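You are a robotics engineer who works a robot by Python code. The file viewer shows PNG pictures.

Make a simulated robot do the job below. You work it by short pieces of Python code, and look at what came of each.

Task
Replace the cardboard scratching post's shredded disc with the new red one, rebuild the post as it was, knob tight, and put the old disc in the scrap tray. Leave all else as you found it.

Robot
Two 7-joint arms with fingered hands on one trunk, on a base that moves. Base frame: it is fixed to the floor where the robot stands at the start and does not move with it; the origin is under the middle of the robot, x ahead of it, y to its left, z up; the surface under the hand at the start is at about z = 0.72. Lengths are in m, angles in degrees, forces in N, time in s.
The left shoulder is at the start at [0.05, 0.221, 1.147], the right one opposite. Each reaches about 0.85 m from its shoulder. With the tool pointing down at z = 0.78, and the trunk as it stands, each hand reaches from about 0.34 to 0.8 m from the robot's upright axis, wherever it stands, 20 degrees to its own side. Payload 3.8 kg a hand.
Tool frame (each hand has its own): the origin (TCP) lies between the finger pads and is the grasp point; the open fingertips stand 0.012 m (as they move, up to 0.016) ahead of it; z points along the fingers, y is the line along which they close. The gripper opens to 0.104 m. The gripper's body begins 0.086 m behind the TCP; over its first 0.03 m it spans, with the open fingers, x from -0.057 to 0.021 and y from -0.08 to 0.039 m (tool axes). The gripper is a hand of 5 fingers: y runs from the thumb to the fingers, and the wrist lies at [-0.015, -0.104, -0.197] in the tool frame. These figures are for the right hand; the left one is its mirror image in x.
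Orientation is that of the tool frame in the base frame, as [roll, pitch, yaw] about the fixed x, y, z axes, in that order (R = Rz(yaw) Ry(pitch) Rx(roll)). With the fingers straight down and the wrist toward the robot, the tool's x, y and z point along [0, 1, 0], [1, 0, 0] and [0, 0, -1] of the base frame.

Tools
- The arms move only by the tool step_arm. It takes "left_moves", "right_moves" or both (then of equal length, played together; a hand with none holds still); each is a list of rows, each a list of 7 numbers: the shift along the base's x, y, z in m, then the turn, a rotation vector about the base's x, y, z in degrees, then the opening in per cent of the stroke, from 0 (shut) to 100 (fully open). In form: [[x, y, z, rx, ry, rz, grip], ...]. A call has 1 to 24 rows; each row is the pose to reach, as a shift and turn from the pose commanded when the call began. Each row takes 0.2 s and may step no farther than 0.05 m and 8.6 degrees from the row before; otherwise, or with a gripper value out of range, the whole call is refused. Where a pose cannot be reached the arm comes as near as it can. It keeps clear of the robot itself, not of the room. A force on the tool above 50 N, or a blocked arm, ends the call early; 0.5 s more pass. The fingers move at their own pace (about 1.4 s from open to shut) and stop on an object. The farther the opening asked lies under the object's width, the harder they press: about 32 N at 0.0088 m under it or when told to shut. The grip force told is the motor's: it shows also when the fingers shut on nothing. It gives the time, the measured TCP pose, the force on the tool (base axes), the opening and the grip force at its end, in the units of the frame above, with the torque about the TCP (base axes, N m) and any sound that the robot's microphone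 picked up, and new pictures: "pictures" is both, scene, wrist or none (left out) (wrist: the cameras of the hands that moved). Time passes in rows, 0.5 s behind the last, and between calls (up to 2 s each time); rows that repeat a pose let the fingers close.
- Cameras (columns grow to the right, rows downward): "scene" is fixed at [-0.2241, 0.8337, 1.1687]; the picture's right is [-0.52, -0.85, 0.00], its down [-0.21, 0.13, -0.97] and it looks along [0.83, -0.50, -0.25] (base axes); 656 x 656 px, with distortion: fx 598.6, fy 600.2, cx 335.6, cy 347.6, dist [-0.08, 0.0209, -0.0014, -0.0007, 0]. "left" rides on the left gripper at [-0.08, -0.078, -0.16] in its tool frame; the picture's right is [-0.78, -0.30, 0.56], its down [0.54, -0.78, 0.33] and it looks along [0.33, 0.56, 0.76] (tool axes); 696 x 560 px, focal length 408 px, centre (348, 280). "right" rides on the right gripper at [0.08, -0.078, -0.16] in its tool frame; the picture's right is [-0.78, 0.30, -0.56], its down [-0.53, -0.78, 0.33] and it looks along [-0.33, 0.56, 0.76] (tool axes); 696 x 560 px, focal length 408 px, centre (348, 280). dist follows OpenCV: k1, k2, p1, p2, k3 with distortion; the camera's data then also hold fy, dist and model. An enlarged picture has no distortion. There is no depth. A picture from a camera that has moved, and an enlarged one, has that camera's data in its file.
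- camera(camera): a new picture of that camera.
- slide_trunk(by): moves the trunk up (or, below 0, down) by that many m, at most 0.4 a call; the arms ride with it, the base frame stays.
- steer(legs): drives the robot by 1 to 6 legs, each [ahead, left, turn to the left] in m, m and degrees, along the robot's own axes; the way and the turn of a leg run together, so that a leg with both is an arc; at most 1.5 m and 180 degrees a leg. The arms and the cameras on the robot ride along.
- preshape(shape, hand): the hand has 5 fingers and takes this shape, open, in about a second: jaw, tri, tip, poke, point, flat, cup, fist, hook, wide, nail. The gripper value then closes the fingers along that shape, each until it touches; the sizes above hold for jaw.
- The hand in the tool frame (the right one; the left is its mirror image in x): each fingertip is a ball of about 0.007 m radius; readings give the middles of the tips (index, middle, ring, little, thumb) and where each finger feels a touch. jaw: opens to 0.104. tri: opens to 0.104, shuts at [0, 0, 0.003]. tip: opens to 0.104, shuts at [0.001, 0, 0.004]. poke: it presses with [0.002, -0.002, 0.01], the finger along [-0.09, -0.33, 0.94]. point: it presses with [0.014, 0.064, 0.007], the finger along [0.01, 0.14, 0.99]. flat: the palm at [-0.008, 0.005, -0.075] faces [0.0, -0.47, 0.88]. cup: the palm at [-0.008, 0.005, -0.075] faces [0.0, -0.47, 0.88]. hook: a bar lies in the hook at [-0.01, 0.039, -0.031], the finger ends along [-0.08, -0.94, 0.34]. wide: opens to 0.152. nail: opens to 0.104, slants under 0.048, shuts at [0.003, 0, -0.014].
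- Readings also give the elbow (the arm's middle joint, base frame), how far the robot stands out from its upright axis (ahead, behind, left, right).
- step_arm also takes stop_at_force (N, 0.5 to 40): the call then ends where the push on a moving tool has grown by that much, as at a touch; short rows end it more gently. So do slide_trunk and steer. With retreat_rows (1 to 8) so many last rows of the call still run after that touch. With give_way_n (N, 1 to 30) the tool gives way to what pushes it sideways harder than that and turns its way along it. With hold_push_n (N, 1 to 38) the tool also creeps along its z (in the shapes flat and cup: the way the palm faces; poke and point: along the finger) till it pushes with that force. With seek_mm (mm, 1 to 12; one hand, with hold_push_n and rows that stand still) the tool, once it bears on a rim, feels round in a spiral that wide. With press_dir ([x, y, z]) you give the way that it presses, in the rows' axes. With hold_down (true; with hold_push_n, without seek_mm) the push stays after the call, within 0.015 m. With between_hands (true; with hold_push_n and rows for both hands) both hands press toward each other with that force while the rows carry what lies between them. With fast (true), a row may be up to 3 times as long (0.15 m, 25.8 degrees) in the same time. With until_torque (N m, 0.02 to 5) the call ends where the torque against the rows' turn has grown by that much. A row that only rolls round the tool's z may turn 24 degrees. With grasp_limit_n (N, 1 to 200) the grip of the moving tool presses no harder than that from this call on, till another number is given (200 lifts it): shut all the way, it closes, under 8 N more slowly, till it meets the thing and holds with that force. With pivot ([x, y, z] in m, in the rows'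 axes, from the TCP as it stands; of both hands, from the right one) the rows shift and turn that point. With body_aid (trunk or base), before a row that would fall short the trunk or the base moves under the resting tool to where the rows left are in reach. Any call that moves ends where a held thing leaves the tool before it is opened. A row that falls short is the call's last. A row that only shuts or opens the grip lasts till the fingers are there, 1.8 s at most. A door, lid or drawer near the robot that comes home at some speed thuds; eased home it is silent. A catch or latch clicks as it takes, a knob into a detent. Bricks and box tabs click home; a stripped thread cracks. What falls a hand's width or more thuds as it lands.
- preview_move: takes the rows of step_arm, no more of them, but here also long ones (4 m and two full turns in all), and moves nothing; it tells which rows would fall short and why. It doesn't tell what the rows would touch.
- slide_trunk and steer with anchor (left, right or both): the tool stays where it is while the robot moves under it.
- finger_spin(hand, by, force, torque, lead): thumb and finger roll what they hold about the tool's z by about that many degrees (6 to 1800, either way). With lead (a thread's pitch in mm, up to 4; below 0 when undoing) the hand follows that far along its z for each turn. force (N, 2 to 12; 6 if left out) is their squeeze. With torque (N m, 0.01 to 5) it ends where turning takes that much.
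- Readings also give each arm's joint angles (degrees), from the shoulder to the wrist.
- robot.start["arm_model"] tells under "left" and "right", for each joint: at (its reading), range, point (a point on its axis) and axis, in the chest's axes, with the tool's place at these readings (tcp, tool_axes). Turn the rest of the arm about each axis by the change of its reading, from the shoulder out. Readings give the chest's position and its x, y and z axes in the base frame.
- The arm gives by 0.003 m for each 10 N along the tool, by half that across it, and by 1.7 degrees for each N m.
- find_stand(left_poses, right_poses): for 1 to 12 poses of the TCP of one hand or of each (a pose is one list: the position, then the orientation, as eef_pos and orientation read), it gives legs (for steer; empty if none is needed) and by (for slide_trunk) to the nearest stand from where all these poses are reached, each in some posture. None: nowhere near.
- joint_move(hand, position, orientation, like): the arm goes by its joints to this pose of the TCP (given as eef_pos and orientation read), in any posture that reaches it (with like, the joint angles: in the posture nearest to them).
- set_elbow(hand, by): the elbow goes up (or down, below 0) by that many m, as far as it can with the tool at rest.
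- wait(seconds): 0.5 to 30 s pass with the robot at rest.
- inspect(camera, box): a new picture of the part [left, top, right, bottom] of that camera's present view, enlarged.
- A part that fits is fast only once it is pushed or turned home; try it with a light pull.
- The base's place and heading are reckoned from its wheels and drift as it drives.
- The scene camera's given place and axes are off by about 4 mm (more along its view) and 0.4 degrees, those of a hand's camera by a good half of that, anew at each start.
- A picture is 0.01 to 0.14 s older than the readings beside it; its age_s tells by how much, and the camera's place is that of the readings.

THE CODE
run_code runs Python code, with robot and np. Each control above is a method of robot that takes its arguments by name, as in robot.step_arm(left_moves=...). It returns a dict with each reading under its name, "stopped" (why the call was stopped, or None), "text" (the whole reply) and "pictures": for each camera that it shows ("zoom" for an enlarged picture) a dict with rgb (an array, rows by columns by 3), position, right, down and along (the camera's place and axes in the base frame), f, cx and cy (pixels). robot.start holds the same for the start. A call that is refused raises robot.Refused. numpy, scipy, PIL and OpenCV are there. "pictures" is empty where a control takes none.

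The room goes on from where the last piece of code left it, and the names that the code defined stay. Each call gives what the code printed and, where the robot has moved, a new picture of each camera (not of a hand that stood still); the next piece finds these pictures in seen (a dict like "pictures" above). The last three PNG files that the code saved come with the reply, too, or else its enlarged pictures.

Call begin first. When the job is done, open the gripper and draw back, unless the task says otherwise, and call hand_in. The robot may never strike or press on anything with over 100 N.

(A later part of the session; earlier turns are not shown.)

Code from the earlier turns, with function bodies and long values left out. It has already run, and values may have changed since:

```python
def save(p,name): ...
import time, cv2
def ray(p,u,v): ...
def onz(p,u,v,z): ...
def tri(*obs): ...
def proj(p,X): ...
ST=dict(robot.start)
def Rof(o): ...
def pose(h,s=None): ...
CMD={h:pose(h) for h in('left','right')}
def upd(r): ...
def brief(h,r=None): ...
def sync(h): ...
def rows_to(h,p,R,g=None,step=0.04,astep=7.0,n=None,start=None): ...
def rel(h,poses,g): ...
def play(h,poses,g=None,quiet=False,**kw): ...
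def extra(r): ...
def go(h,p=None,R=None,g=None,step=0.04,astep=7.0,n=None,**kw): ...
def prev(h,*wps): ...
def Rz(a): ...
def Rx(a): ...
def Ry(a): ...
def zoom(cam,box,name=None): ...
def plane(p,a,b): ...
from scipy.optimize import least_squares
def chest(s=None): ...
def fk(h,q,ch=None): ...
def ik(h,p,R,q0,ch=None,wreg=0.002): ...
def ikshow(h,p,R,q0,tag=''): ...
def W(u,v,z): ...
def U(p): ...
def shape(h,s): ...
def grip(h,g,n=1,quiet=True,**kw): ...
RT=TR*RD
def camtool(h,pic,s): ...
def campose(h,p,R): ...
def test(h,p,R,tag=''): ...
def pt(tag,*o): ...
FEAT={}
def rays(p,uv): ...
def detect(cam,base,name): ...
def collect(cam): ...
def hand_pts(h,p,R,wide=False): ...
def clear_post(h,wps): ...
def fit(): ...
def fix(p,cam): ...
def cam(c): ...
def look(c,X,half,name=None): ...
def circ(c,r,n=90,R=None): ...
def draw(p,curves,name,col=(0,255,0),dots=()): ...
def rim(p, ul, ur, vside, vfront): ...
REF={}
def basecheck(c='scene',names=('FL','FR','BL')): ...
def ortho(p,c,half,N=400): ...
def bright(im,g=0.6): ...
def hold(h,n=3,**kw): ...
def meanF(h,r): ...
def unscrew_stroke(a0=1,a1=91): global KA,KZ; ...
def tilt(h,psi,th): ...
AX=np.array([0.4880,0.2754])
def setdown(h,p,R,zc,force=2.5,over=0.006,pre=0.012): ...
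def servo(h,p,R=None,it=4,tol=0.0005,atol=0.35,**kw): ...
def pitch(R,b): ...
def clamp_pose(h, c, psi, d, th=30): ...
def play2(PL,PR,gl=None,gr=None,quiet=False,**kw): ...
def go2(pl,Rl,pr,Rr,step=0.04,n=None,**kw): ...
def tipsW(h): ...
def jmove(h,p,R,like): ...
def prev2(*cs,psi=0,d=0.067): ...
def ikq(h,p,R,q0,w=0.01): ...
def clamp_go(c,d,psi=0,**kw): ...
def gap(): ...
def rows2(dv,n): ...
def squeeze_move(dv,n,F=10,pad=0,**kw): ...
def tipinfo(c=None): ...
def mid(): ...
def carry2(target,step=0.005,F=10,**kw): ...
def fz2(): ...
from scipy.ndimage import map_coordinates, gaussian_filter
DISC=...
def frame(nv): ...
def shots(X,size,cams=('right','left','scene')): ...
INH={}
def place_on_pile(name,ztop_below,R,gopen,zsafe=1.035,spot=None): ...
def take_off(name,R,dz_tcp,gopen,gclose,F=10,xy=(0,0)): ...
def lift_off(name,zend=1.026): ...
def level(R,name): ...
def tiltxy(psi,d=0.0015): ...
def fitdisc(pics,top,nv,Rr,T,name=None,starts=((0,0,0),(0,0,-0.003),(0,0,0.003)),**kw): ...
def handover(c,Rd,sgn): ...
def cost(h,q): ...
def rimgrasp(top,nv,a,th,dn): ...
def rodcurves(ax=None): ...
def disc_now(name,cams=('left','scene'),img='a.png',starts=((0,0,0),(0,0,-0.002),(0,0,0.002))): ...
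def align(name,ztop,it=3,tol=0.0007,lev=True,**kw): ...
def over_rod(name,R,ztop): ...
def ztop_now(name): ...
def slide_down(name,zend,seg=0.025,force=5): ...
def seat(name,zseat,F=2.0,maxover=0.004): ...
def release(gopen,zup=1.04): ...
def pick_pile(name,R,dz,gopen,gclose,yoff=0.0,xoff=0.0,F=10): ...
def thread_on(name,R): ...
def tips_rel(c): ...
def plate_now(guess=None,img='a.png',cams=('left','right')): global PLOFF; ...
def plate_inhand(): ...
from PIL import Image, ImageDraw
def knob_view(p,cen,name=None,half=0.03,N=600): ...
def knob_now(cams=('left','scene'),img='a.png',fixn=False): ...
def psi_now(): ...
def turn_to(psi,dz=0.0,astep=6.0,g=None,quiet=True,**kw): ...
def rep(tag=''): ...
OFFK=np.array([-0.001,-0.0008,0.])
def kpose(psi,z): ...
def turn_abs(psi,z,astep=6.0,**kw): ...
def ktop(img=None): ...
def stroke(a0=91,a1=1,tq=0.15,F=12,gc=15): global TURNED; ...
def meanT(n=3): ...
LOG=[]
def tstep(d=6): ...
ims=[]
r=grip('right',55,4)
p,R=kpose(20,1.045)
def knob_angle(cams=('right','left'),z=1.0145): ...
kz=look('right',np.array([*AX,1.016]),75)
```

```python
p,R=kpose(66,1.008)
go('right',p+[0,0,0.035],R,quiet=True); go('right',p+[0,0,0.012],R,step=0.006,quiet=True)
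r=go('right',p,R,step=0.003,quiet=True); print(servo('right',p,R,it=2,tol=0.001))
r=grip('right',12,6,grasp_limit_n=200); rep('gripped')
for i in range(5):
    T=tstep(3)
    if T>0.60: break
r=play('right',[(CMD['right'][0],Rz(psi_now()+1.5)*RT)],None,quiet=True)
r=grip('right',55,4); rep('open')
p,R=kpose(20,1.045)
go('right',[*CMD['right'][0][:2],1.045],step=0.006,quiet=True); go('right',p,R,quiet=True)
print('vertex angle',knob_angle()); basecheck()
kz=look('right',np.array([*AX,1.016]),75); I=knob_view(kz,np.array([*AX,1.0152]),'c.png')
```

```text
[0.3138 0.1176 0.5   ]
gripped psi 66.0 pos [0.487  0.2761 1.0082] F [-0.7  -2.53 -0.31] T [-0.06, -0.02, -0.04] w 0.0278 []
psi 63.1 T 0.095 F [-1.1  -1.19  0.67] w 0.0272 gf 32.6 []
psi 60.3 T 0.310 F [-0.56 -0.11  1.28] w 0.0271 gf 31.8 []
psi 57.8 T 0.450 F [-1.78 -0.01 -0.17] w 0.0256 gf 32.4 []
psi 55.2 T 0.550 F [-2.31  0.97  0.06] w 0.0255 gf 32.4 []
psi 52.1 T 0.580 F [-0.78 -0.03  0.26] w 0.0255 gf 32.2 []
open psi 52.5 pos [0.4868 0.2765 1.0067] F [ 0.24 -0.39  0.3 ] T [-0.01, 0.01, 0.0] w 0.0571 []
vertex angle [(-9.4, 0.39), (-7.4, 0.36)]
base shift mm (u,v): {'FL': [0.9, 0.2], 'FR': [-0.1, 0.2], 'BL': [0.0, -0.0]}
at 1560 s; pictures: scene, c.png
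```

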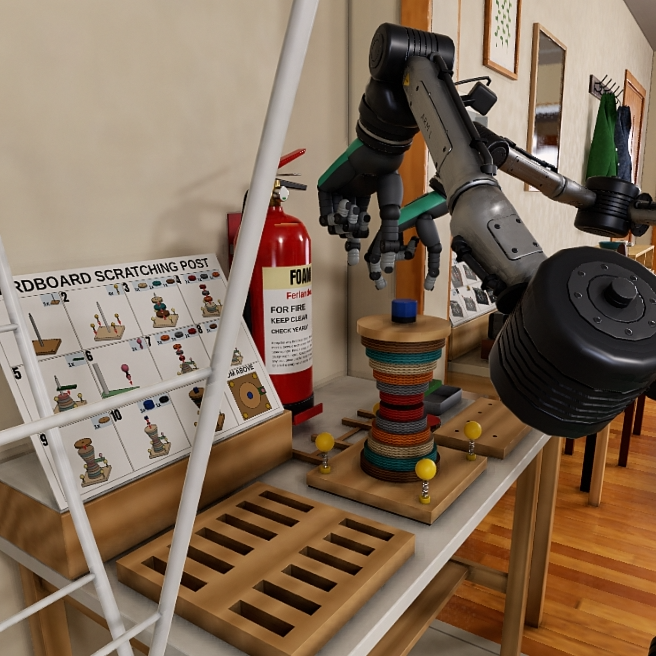

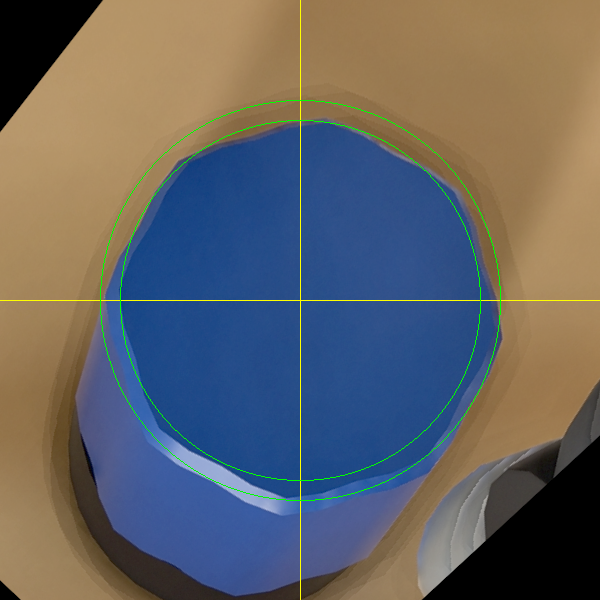

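```python
for k,v in REF.items(): print(k,type(v), (v['rgb'].shape,v['f'],v['cx'],v['cy']) if isinstance(v,dict) else None)
r=go('right',W(0.56,-0.18,1.07),Rz(30)*RT,step=0.02,quiet=True)
def same_view(ref,cm='scene'):
    # find the box of the reference zoom from its centre ray and focal length
    base=cam(cm); H,Wd=ref['rgb'].shape[:2]
    o=np.array(ref['position']); 
    def ray(u,v): return np.array(ref['along'])+np.array(ref['right'])*(u-ref['cx'])/ref['f']+np.array(ref['down'])*(v-ref['cy'])/ref['f']
    raw=robot.camera(camera=cm)['pictures'][cm]
    q=proj(raw,np.array([o+ray(0,0),o+ray(Wd,H)])); print(q)
    now=zoom(cm,[round(q[0][0]),round(q[0][1]),round(q[1][0]),round(q[1][1])])
    g=np.mgrid[0:H,0:Wd]; P=o+np.array(ref['along'])+np.outer((g[1].ravel()+.5-ref['cx'])/ref['f'],ref['right'])+np.outer((g[0].ravel()+.5-ref['cy'])/ref['f'],ref['down'])
    uv=(proj(now,P)-0.5).astype('float32')
    return cv2.remap(np.asarray(now['rgb']).astype('uint8'),uv[:,0].reshape(H,Wd),uv[:,1].reshape(H,Wd),cv2.INTER_LINEAR)
for k,nm in(('scene_post','a.png'),('scene_mid','b.png'),('scene_base','c.png')):
    im=same_view(REF[k]); Image.fromarray(np.hstack([np.asarray(REF[k]['rgb']).astype('uint8'),im])).save(nm)
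```

```text
scene_base <class 'dict'> ((656, 656, 3), 1935.5, 115.8, -72.0)
scene_post <class 'dict'> ((656, 656, 3), 3551.8, -85.6, 372.8)
scene_mid <class 'dict'> ((656, 656, 3), 3241.5, -78.2, -12.2)
[[350.0217 284.5939]
 [460.0218 395.1588]]
[[350.0506 349.8148]
 [470.0482 470.1867]]
[[299.8091 369.8687]
 [499.5962 569.0671]]
at 1563 s; pictures: scene, right, a.png, b.png, c.png
```

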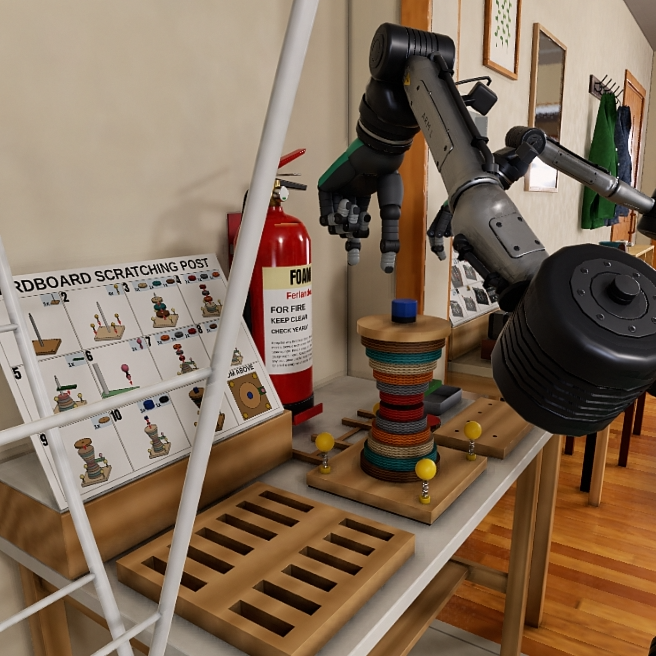

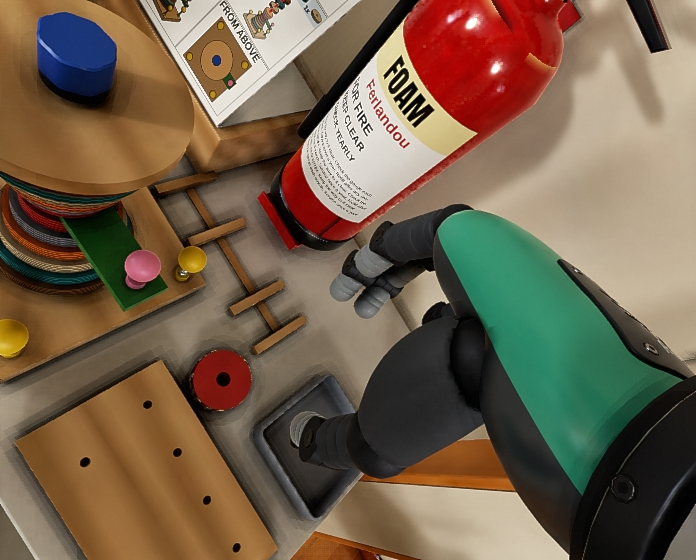

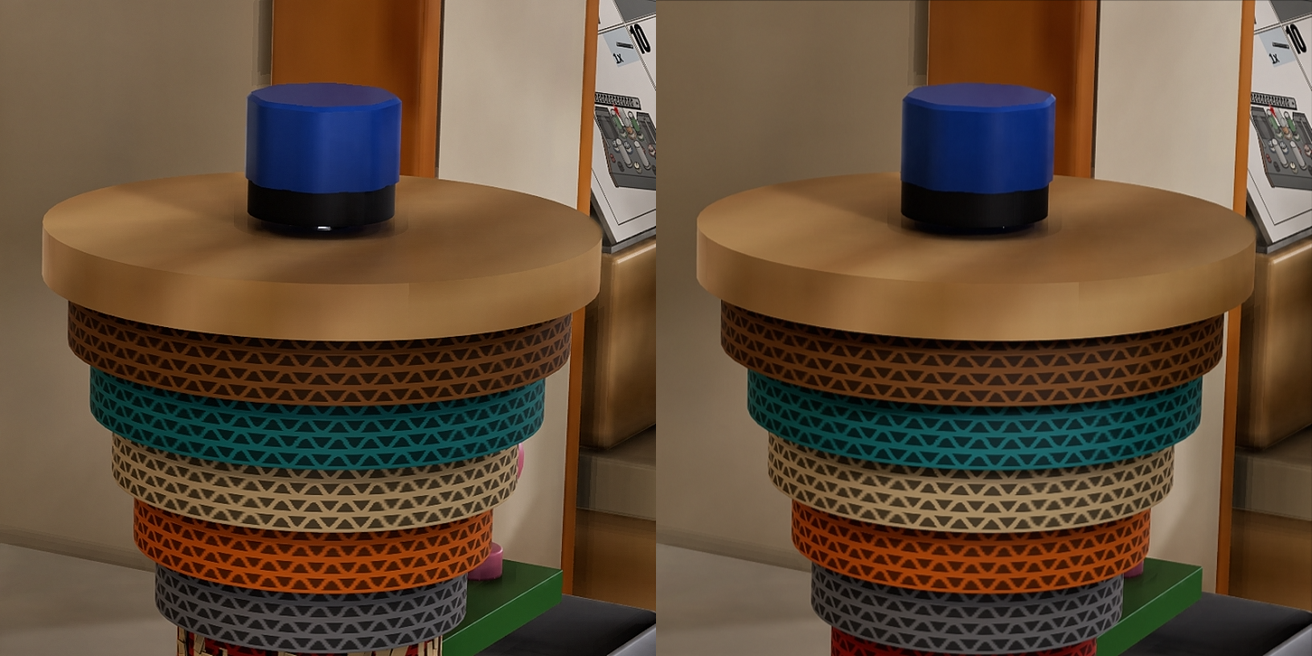

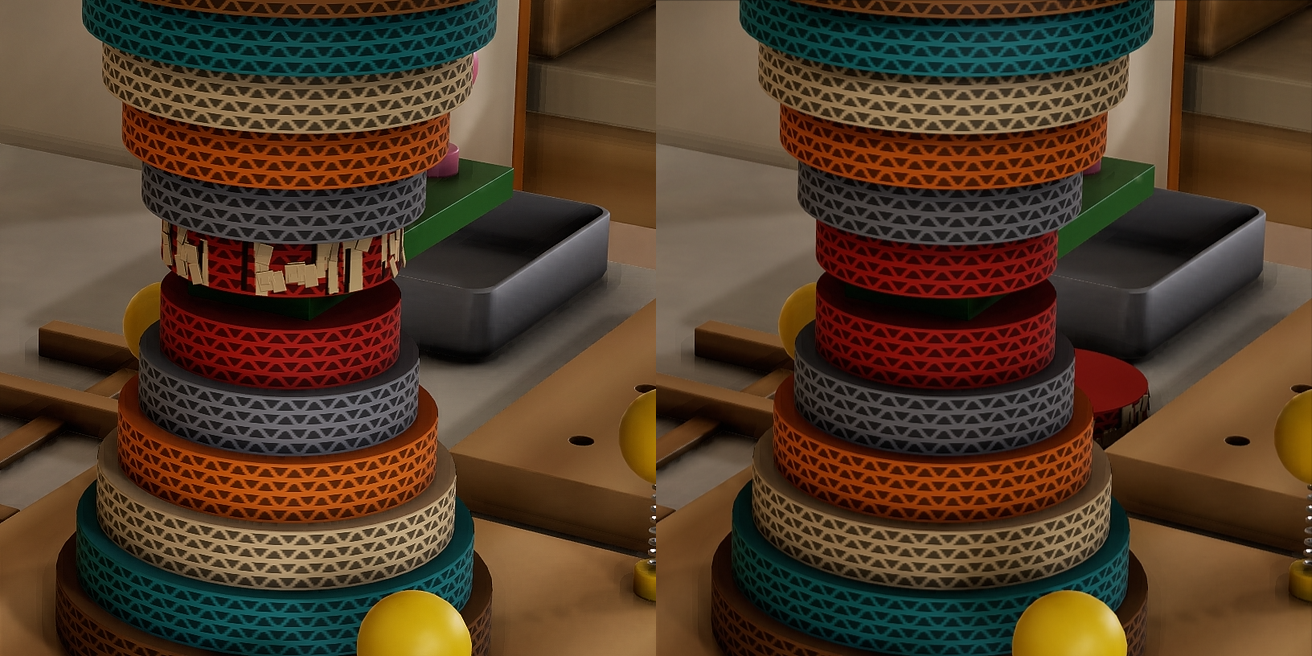

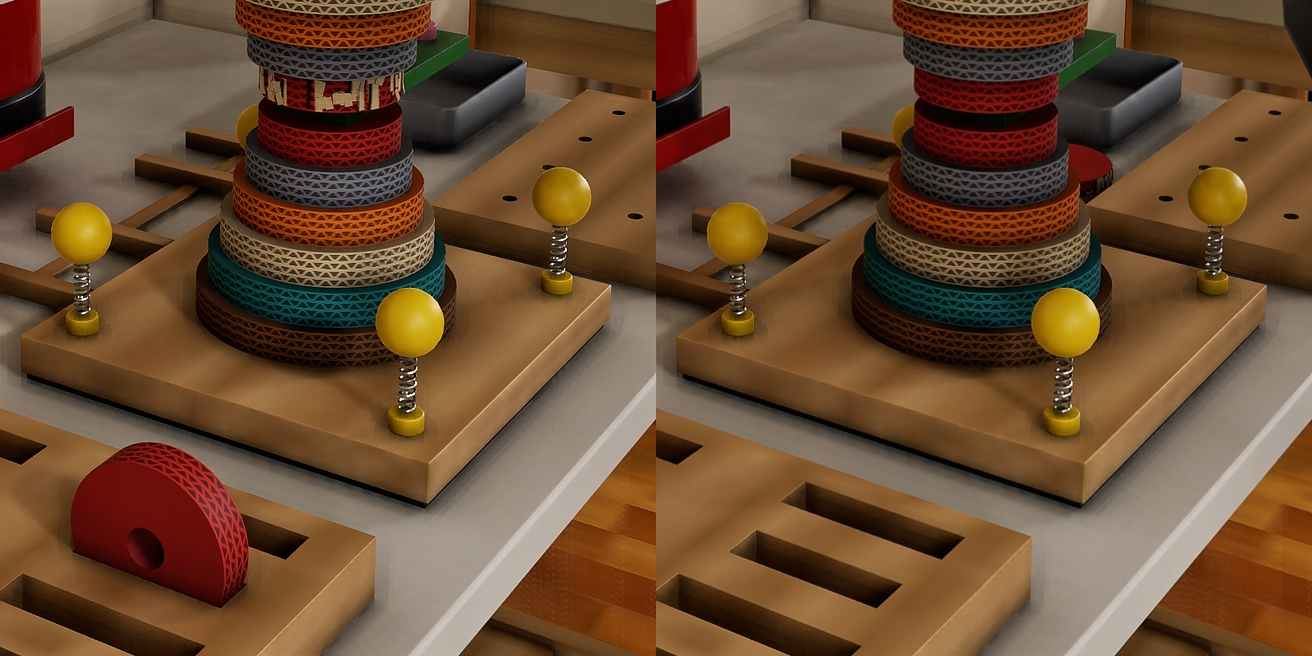

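```python
try: basecheck('right',('PK','FR','BR'))
except Exception as e: print('bc',e)
Ro=Rz(46)*RT
po=W(0.6255,-0.1797,0.738)
r=prev('right',(po+[0,0,0.2],Ro),(po+[0,0,-0.002],Ro),(po+[0,0,0.08],Ro),(W(0.684,-0.315,0.82),Ro),(W(0.684,-0.315,0.74),Ro))
pr_=fix(robot.camera(camera='right')['pictures']['right'],'right')
def grid_ortho(p,cen,half,name,N=800,stp=0.02):
    I=Image.fromarray(bright(ortho(p,cen,half,N))); d=ImageDraw.Draw(I); s=N/(2*half); cu=U(cen)
    for u in np.arange(np.ceil((cu[0]-half)/stp)*stp,cu[0]+half,stp):
        y=N/2-(u-cu[0])*s; d.line([0,y,N,y],fill=(255,255,0)); d.text((2,y),'%.2f'%u,fill=(255,255,0))
    for v in np.arange(np.ceil((cu[1]-half)/stp)*stp,cu[1]+half,stp):
        x=N/2-(v-cu[1])*s; d.line([x,0,x,N],fill=(255,255,0)); d.text((x+2,2),'%.2f'%v,fill=(255,255,0))
    I.save(name)
grid_ortho(pr_,W(0.66,-0.26,0.75),0.14,'a.png')
```

```text
base shift mm (u,v): {'BR': [-0.8, 1.0]}
every row is in reach
right fingertips at the last pose, as now bent (base frame): [[0.757, 0.04, 0.735], [0.773, 0.035, 0.735], [0.774, -0.011, 0.795], [0.785, -0.017, 0.801], [0.74, -0.031, 0.737]]
at 1563 s; pictures: scene, a.png
```

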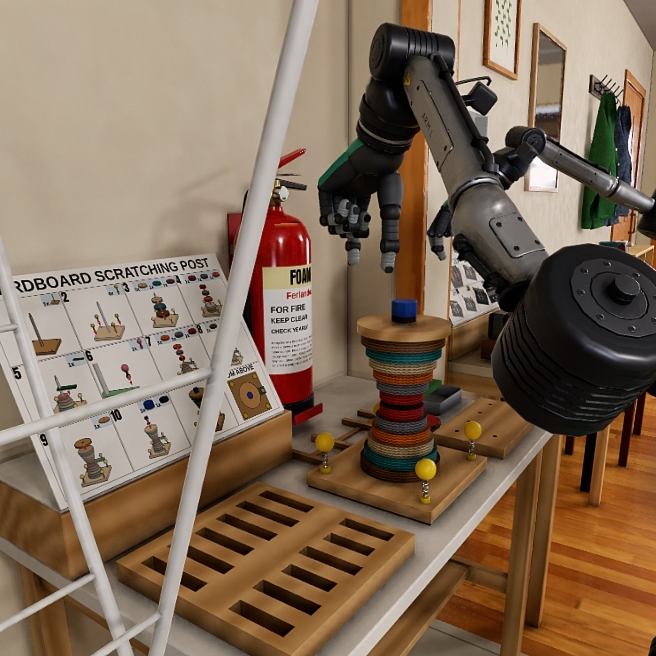

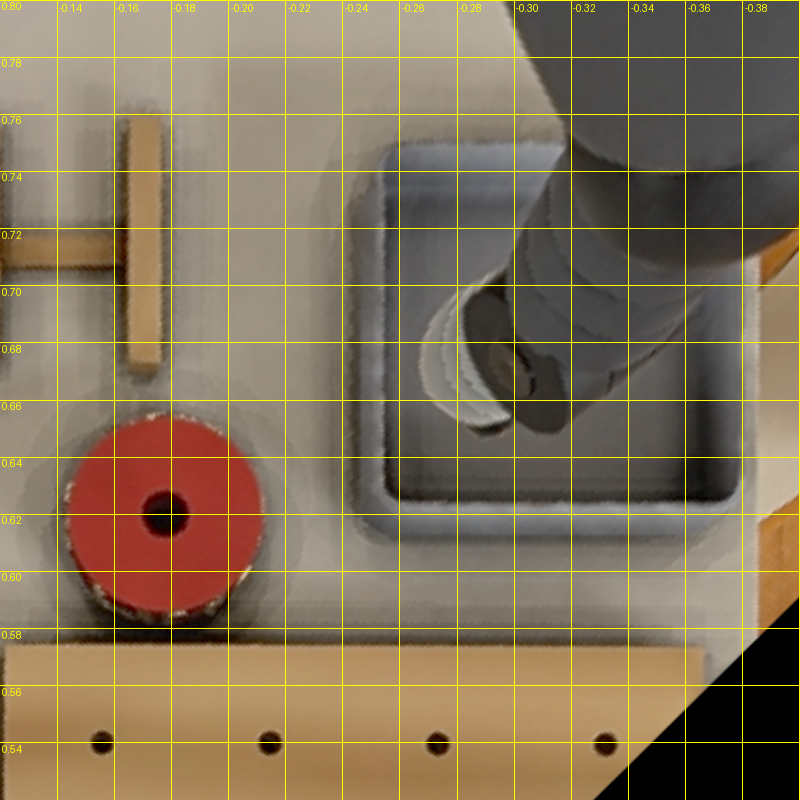

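```python
Ro=Rz(52)*RT
r=go('right',W(0.6255,-0.1797,1.0),Ro,g=80,step=0.02,quiet=True); print(extra(r))
r=go('right',W(0.6255,-0.1797,0.785),Ro,step=0.02); print(ST['right_joint angles'])
top=W(0.6255,-0.1797,0.738)
c,nn=fitdisc(shots(top,0.036,cams=('right',)),top,[0,0,1],*DISC['old'],name='b.png',fixn=True)
print(U(tipsW('right')))
```

```text
["right joints allow a turn about the tool's z of: [160.0, -50.0]"]
right joints allow a turn about the tool's z of: [150.0, -40.0]
right t 1566.6 pos [0.641, 0.0994, 0.7841] ori [-179.8, -0.3, 167.1] F [0.1, -0.3, -0.9] T [0.0, 0.0, 0.02] w 0.0832 gf 0.2 elb [0.4129, -0.245, 1.0335] stop None
[73.0, 41.8, -72.9, 71.1, 91.0, -50.3, -32.5]
disc top uvz [ 0.6255 -0.1796  0.7384] rel axis mm [  66.8 -223. ] tilt(u,v) deg [-0.  0.] inl 117/136
[[ 0.6465 -0.1378  0.78  ]
 [ 0.66   -0.1477  0.7801]
 [ 0.6389 -0.2015  0.839 ]
 [ 0.6475 -0.211   0.8451]
 [ 0.5924 -0.2204  0.7809]]
at 1567 s; pictures: scene, right, b.png
```

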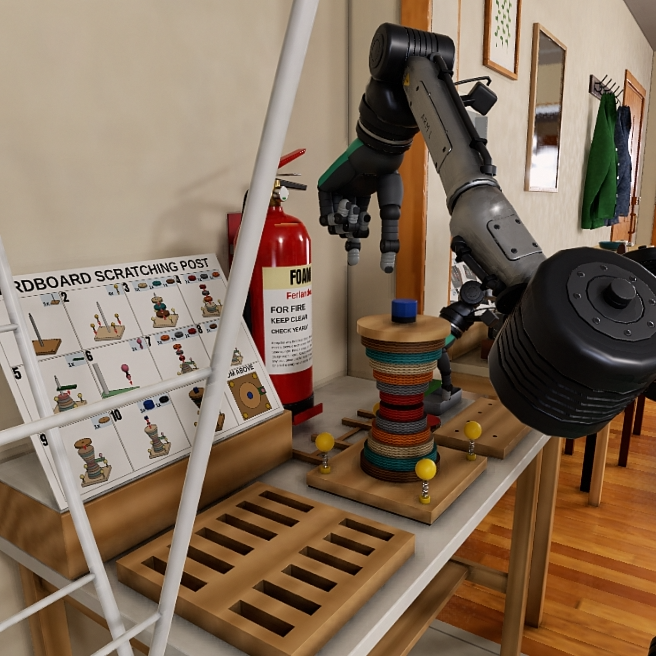

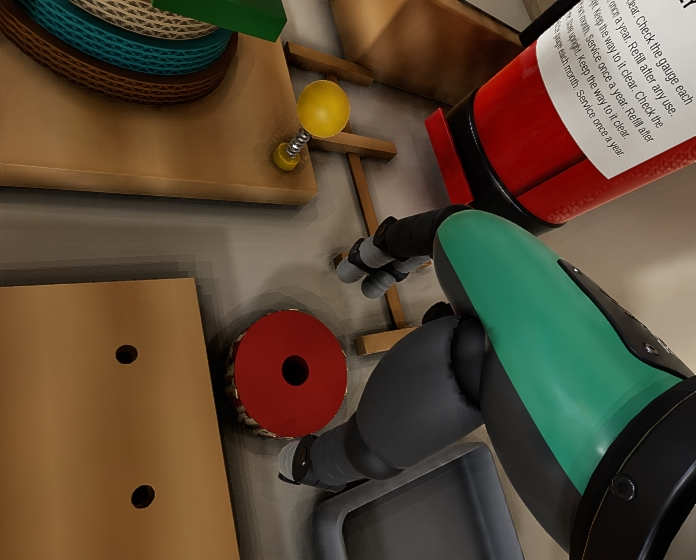

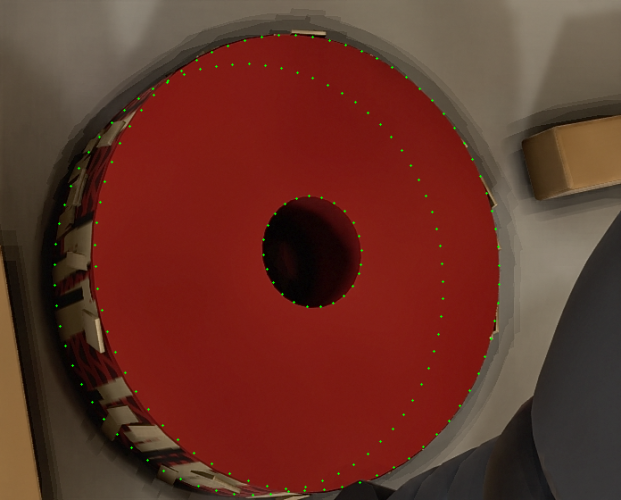

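```python
po=np.array([c[0],c[1],0.7350])+Ro.apply([0,0.001,0])
grip('right',78,2)
go('right',po+[0,0,0.022],Ro,step=0.008,quiet=True); print(servo('right',po+[0,0,0.022],Ro,it=2,tol=0.001))
r=go('right',CMD['right'][0]-[0,0,0.021],step=0.003,stop_at_force=3,quiet=True); print(r['stopped'])
r=hold('right'); print(U(pose('right')[0]),meanF('right',r),extra(r))
if not any('touch' in l for l in extra(r)):
    r=grip('right',50,6,quiet=False,grasp_limit_n=10)
    pm,Rm=pose('right'); INH['old']=(Rm.inv().apply(c-pm),Rm.inv().apply([0,0,1]))
    r=go('right',CMD['right'][0]+[0,0,0.012],step=0.003,quiet=True)
    r=go('right',CMD['right'][0]+[0,0,0.045],step=0.008)
    disc_now('old',cams=('right',),img='c.png'); print(INH['old'])
```

```text
[ 0.0912  0.2609 -0.3   ]
None
[ 0.6251 -0.1767  0.7359] [-0.02 -0.1   0.11] ['left_mean force: [0.14, -0.08, -0.4]', 'right_mean force: [-0.02, -0.1, 0.11]', "right joints allow a turn about the tool's z of: [150.0, -30.0]"]
left_mean force: [0.15, -0.12, 0.06]
right_mean force: [0.13, 0.14, -0.02]
right_touch: [[0.0079, 0.0339, 0.0039], [-0.0074, 0.0341, 0.0038], -, -, [-0.0004, -0.0341, 0.0037]]
right joints allow a turn about the tool's z of: [150.0, -30.0]
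right t 1573.3 pos [0.6412, 0.104, 0.7359] ori [-179.8, -0.1, 166.9] F [0.5, -0.5, -0.1] T [0.03, 0.03, -0.05] w 0.0644 gf 9.8 elb [0.4065, -0.2298, 1.0137] stop None
right_touch: [[0.0073, 0.0337, 0.0041], [-0.0071, 0.0342, 0.0032], -, -, [-0.0008, -0.0338, 0.0025]]
right joints allow a turn about the tool's z of: [150.0, -40.0]
right t 1576.2 pos [0.6426, 0.1025, 0.7931] ori [-179.8, 0.0, 166.9] F [0.3, 0.2, -1.1] T [-0.02, -0.01, 0.01] w 0.0644 gf 9.7 elb [0.4147, -0.2424, 1.0372] stop None
disc top uvz [ 0.6261 -0.1775  0.7956] rel axis mm [  67.4 -220.9] tilt(u,v) deg [0.1 0.4] inl 94/105
(array([ 0.0004,  0.0011, -0.0025]), array([ 0.0035,  0.003 , -1.    ]))
at 1576 s; pictures: scene, right, c.png
```

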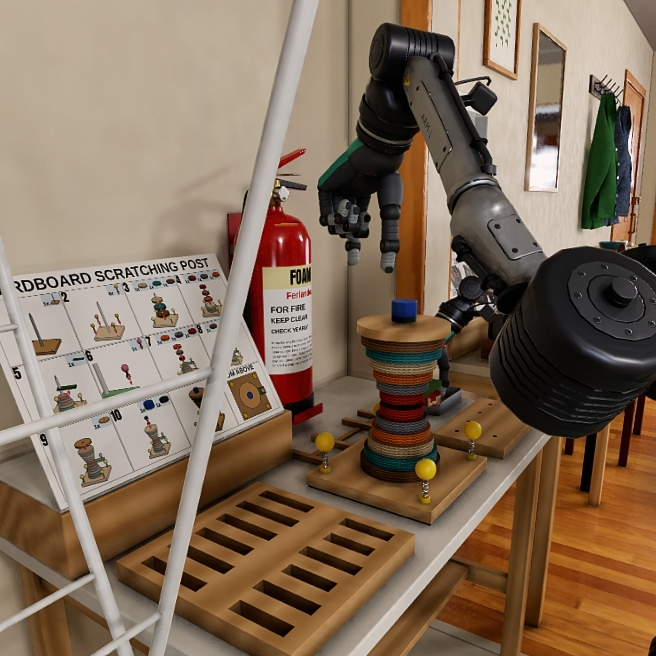

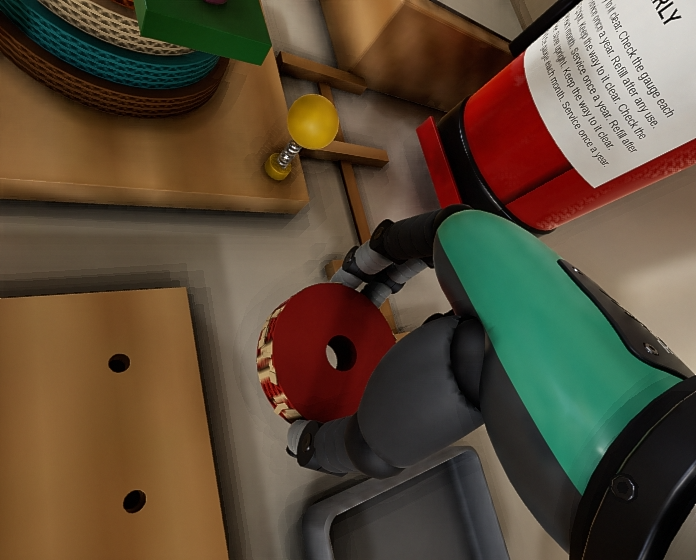

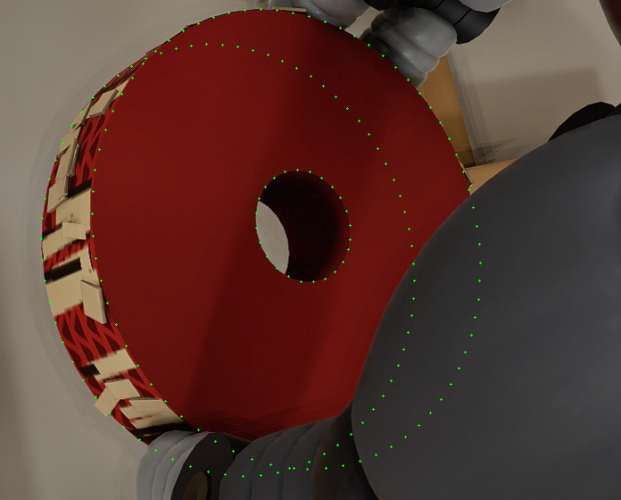

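```python
Rt=Rz(45)*RT
pt_=W(0.685,-0.3155,0.80)
r=go('right',CMD['right'][0]+[0,0,0.01],quiet=True)
r=go('right',pt_,Rt,step=0.012); print(ST['right_joint angles'])
r=go('right',pt_-[0,0,0.025],Rt,step=0.006,quiet=True)
pr_=fix(robot.camera(camera='right')['pictures']['right'],'right')
grid_ortho(pr_,W(0.685,-0.3155,0.75),0.10,'a.png')
b=look('scene',W(0.685,-0.3155,0.76),40,'b.png')
print(U(tipsW('right')))
```

```text
right_touch: [[0.0066, 0.0338, 0.0029], [-0.0078, 0.0339, 0.0043], -, -, [0.0001, -0.0344, 0.0025]]
right joints allow a turn about the tool's z of: [130.0, 0.0]
right t 1580.1 pos [0.7554, 0.0032, 0.8001] ori [-179.6, 0.0, 159.6] F [1.1, -0.9, -0.1] T [0.01, 0.01, 0.01] w 0.0643 gf 9.7 elb [0.4254, -0.2066, 1.0483] stop None
[77.5, 34.5, -63.7, 36.3, 98.5, -59.6, -55.7]
[[ 0.7071 -0.2818  0.7711]
 [ 0.7189 -0.2949  0.7713]
 [ 0.7005 -0.3365  0.8404]
 [ 0.707  -0.3464  0.8456]
 [ 0.6579 -0.3441  0.7718]]
at 1582 s; pictures: scene, right, a.png, b.png
```

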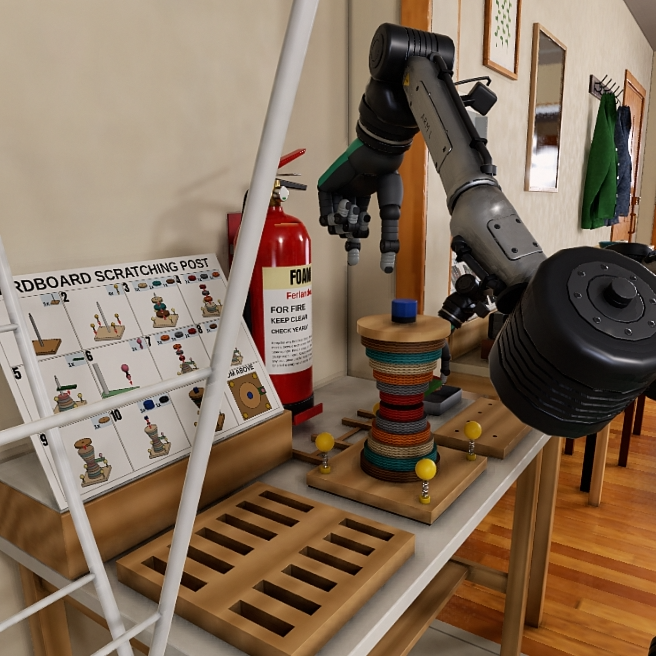

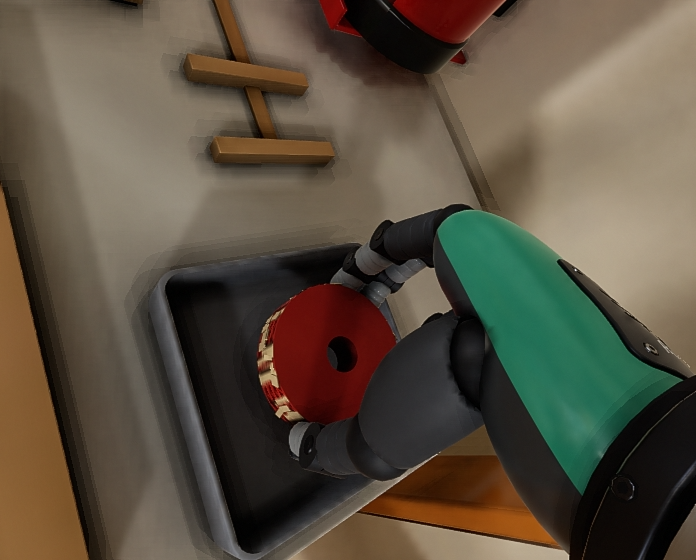

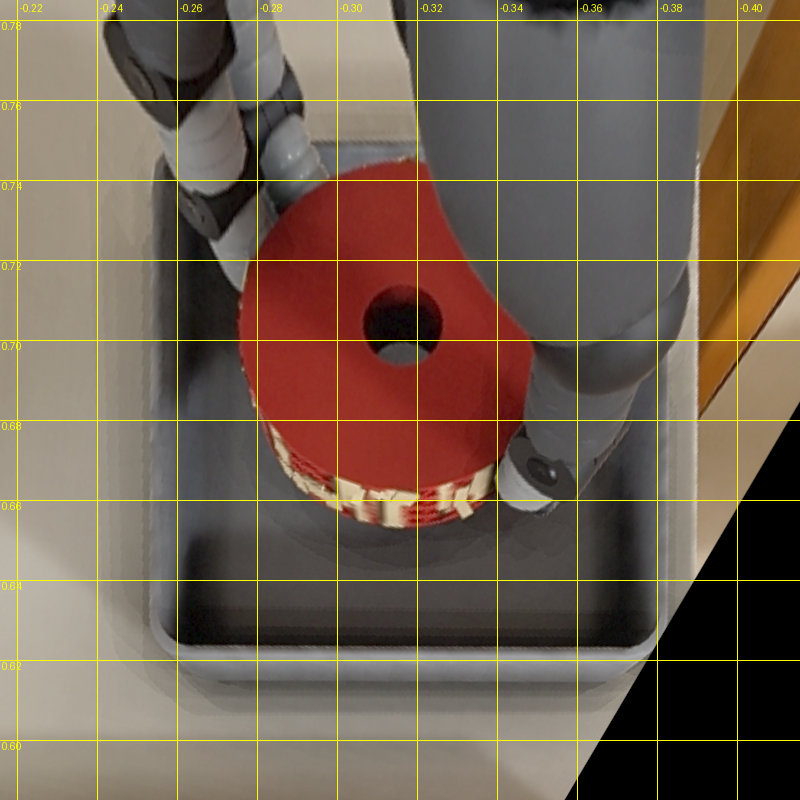

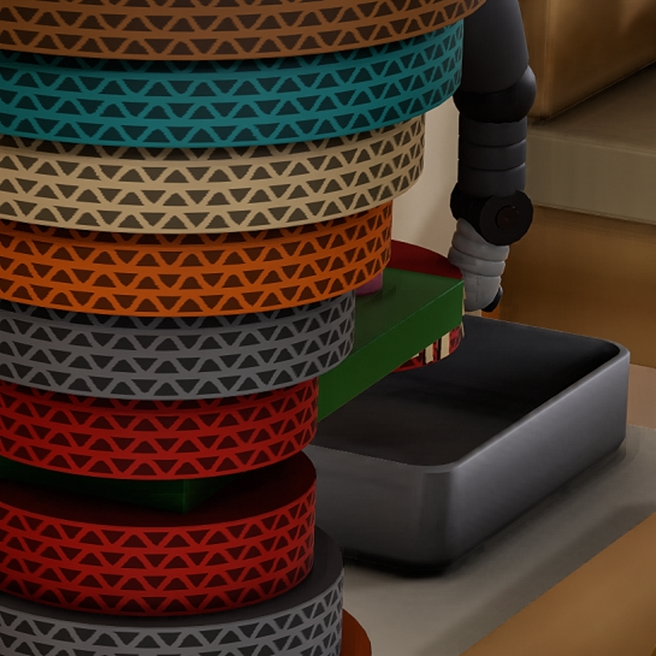

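```python
Rt=Rz(38)*RT
r=go('right',W(0.685,-0.3155,0.775),Rt,quiet=True)
r=go('right',W(0.685,-0.3155,0.750),Rt,step=0.004,stop_at_force=3,quiet=True); print(r['stopped'],pose('right')[0])
for i in range(10):
    r=go('right',CMD['right'][0]-[0,0,0.0018],n=1,quiet=True); r=hold('right'); f=meanF('right',r); print(U(pose('right')[0]),f)
    if f[2]>1.2: break
print(extra(r))
```

```text
None [0.7526 0.0031 0.7495]
[ 0.6849 -0.3151  0.7492] [ 0.2  -0.03 -0.26]
[ 0.6845 -0.3158  0.7456] [ 0.16 -0.37  0.02]
[ 0.6853 -0.3155  0.7433] [ 0.17  0.08 -0.23]
[ 0.6851 -0.314   0.7415] [-0.13 -0.19 -0.01]
[ 0.6842 -0.3164  0.7399] [-0.23  0.07  0.14]
[ 0.6845 -0.3152  0.7397] [-0.26 -0.27  0.62]
[ 0.6847 -0.3153  0.7395] [-0.67 -0.07  2.42]
['left_mean force: [-0.17, -0.09, -0.3]', 'right_mean force: [-0.67, -0.07, 2.42]', 'right_touch: [[0.0075, 0.0339, 0.0037], [-0.0079, 0.0343, 0.004], -, -, [-0.0013, -0.0353, 0.0033]]', "right joints allow a turn about the tool's z of: [20.0, 0.0]"]
at 1593 s; pictures: scene, right
```

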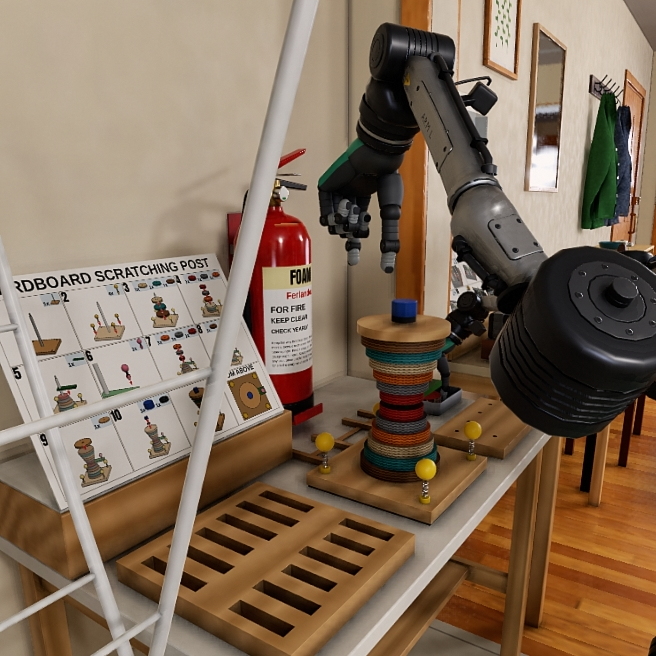

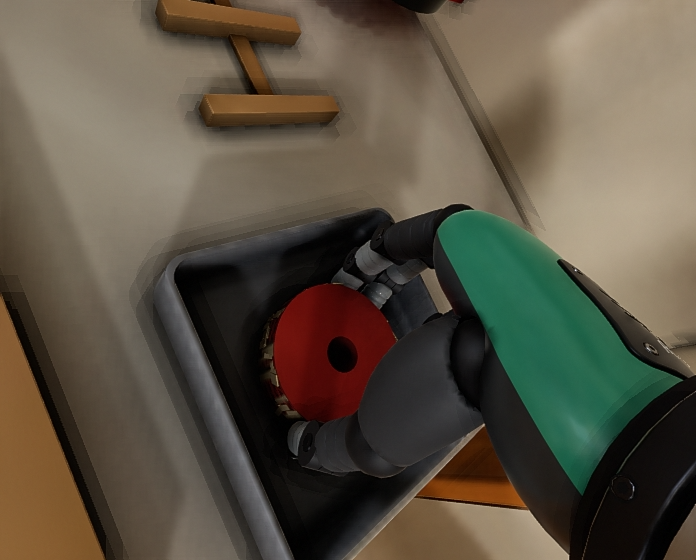

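```python
r=grip('right',75,3); print(extra(r))
r=go('right',CMD['right'][0]+[0,0,0.04],step=0.005,quiet=True,stop_at_force=4); print(r['stopped'],extra(r))
r=go('right',W(0.62,-0.25,0.95),Rz(30)*RT,step=0.02,quiet=True); print(extra(r))
r=go('right',W(0.54,-0.17,1.05),Rz(30)*RT,step=0.02,quiet=True); print(extra(r))
pr_=fix(robot.camera(camera='right')['pictures']['right'],'right')
grid_ortho(pr_,W(0.66,-0.26,0.75),0.14,'a.png')
PK=FEAT['PK']; print(U(PK))
pz=look('right',PK-[0,0,0.03],110,'b.png')
print(proj(pz,PK))
grid_ortho(pz,W(0.5587,-0.05,PK[2]),0.08,'c.png',stp=0.01)
```

```text
['left_mean force: [0.02, 0.04, 0.12]', 'right_mean force: [0.03, -0.04, 0.78]', "right joints allow a turn about the tool's z of: [20.0, 0.0]"]
None ["right joints allow a turn about the tool's z of: [120.0, -10.0]"]
["right joints allow a turn about the tool's z of: [150.0, -70.0]"]
["right joints allow a turn about the tool's z of: [170.0, -110.0]"]
[ 0.5577 -0.059   0.8965]
[[377.0113 241.5691]]
at 1601 s; pictures: scene, right, a.png, b.png, c.png
```

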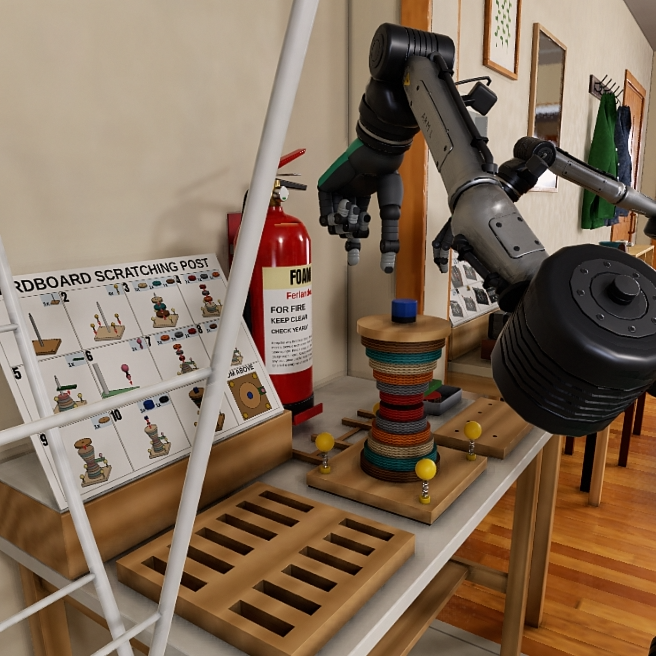

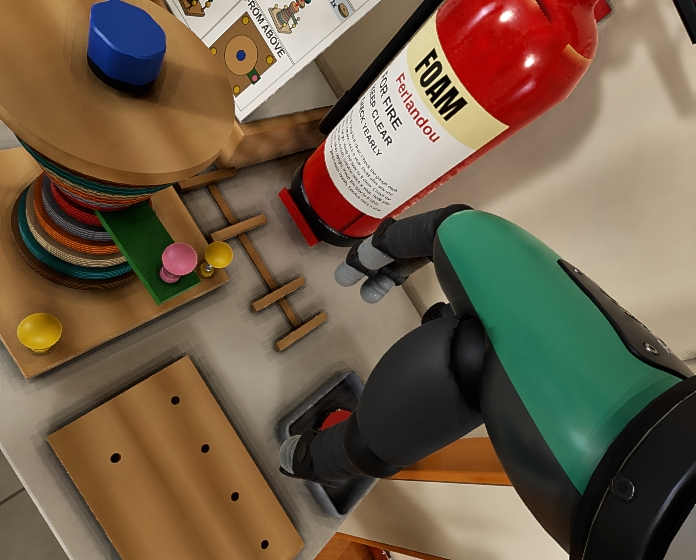

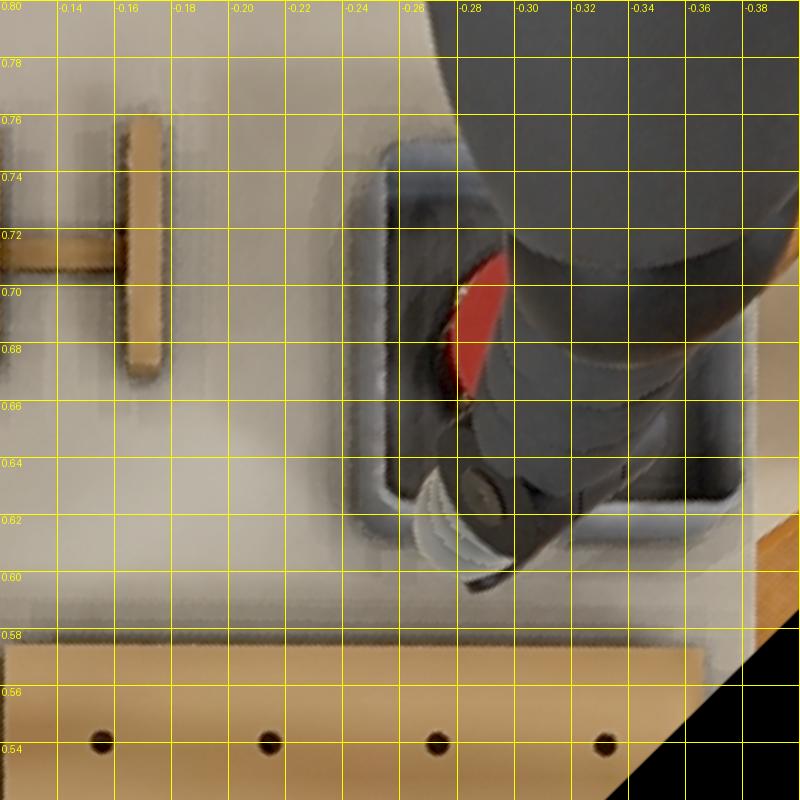

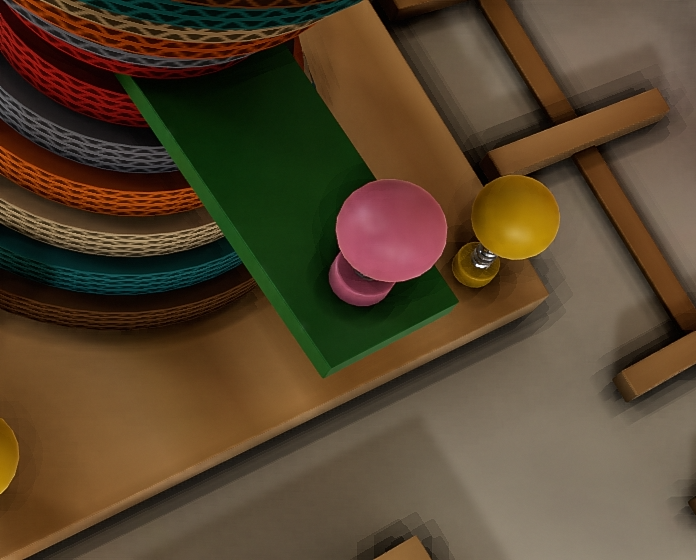

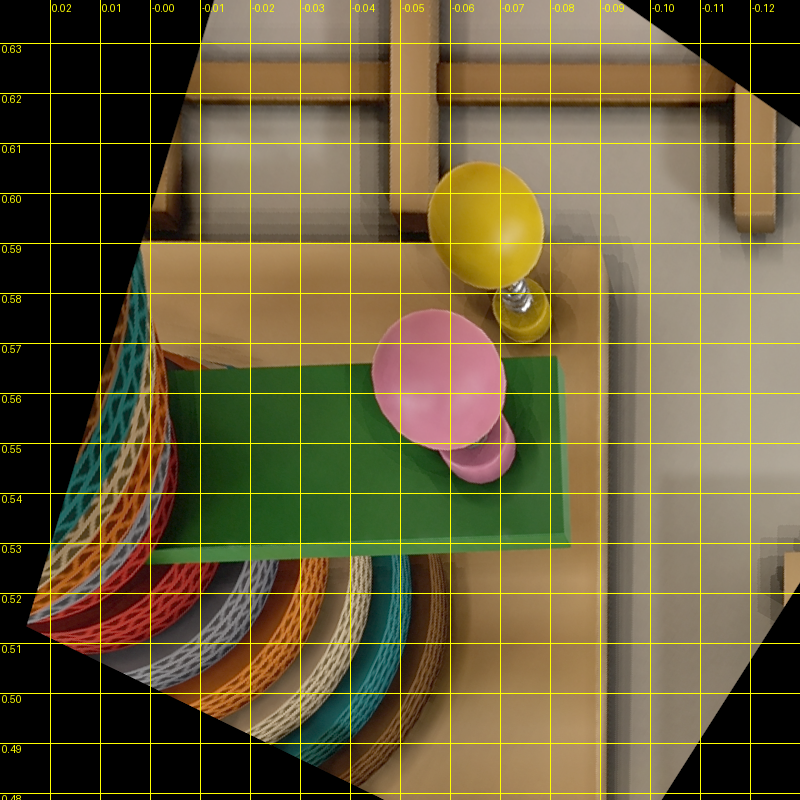

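```python
r=go('right',W(0.60,-0.36,1.0),Rz(30)*RT,step=0.02,quiet=True); print(extra(r))
tz=look('right',W(0.685,-0.3155,0.74),120,'b.png')
r=go('right',W(0.42,-0.26,1.05),Rz(20)*RT,g=100,step=0.02,quiet=True); print(extra(r))
r=go('left',W(0.42,0.25,1.10),None,g=100,step=0.02,quiet=True); print(extra(r),U(ST['left_elbow']))
r=upd(robot.wait(seconds=3)); print(extra(r), r['left_grip_width'], r['right_grip_width'])
basecheck()
s0=np.asarray(robot.start['pictures']['scene']['rgb']).astype('uint8'); s1=np.asarray(robot.camera(camera='scene')['pictures']['scene']['rgb']).astype('uint8')
Image.fromarray(np.hstack([s0,s1])).save('a.png')
c=look('scene',np.array([*AX,0.87]),125,'c.png')
```

```text
["right joints allow a turn about the tool's z of: [160.0, -60.0]"]
["right joints allow a turn about the tool's z of: [150.0, -190.0]"]
["left joints allow a turn about the tool's z of: [170.0, -170.0]"] [0.1472 0.4942 1.0961]
['left_mean force: [-0.03, 0.02, 0.03]', 'right_mean force: [-0.01, -0.15, 0.09]'] 0.1 0.0979
base shift mm (u,v): {'FL': [0.9, 0.1], 'FR': [0.0, 0.2], 'BL': [0.1, -0.1]}
at 1613 s; pictures: scene, right, left, b.png, a.png, c.png
```

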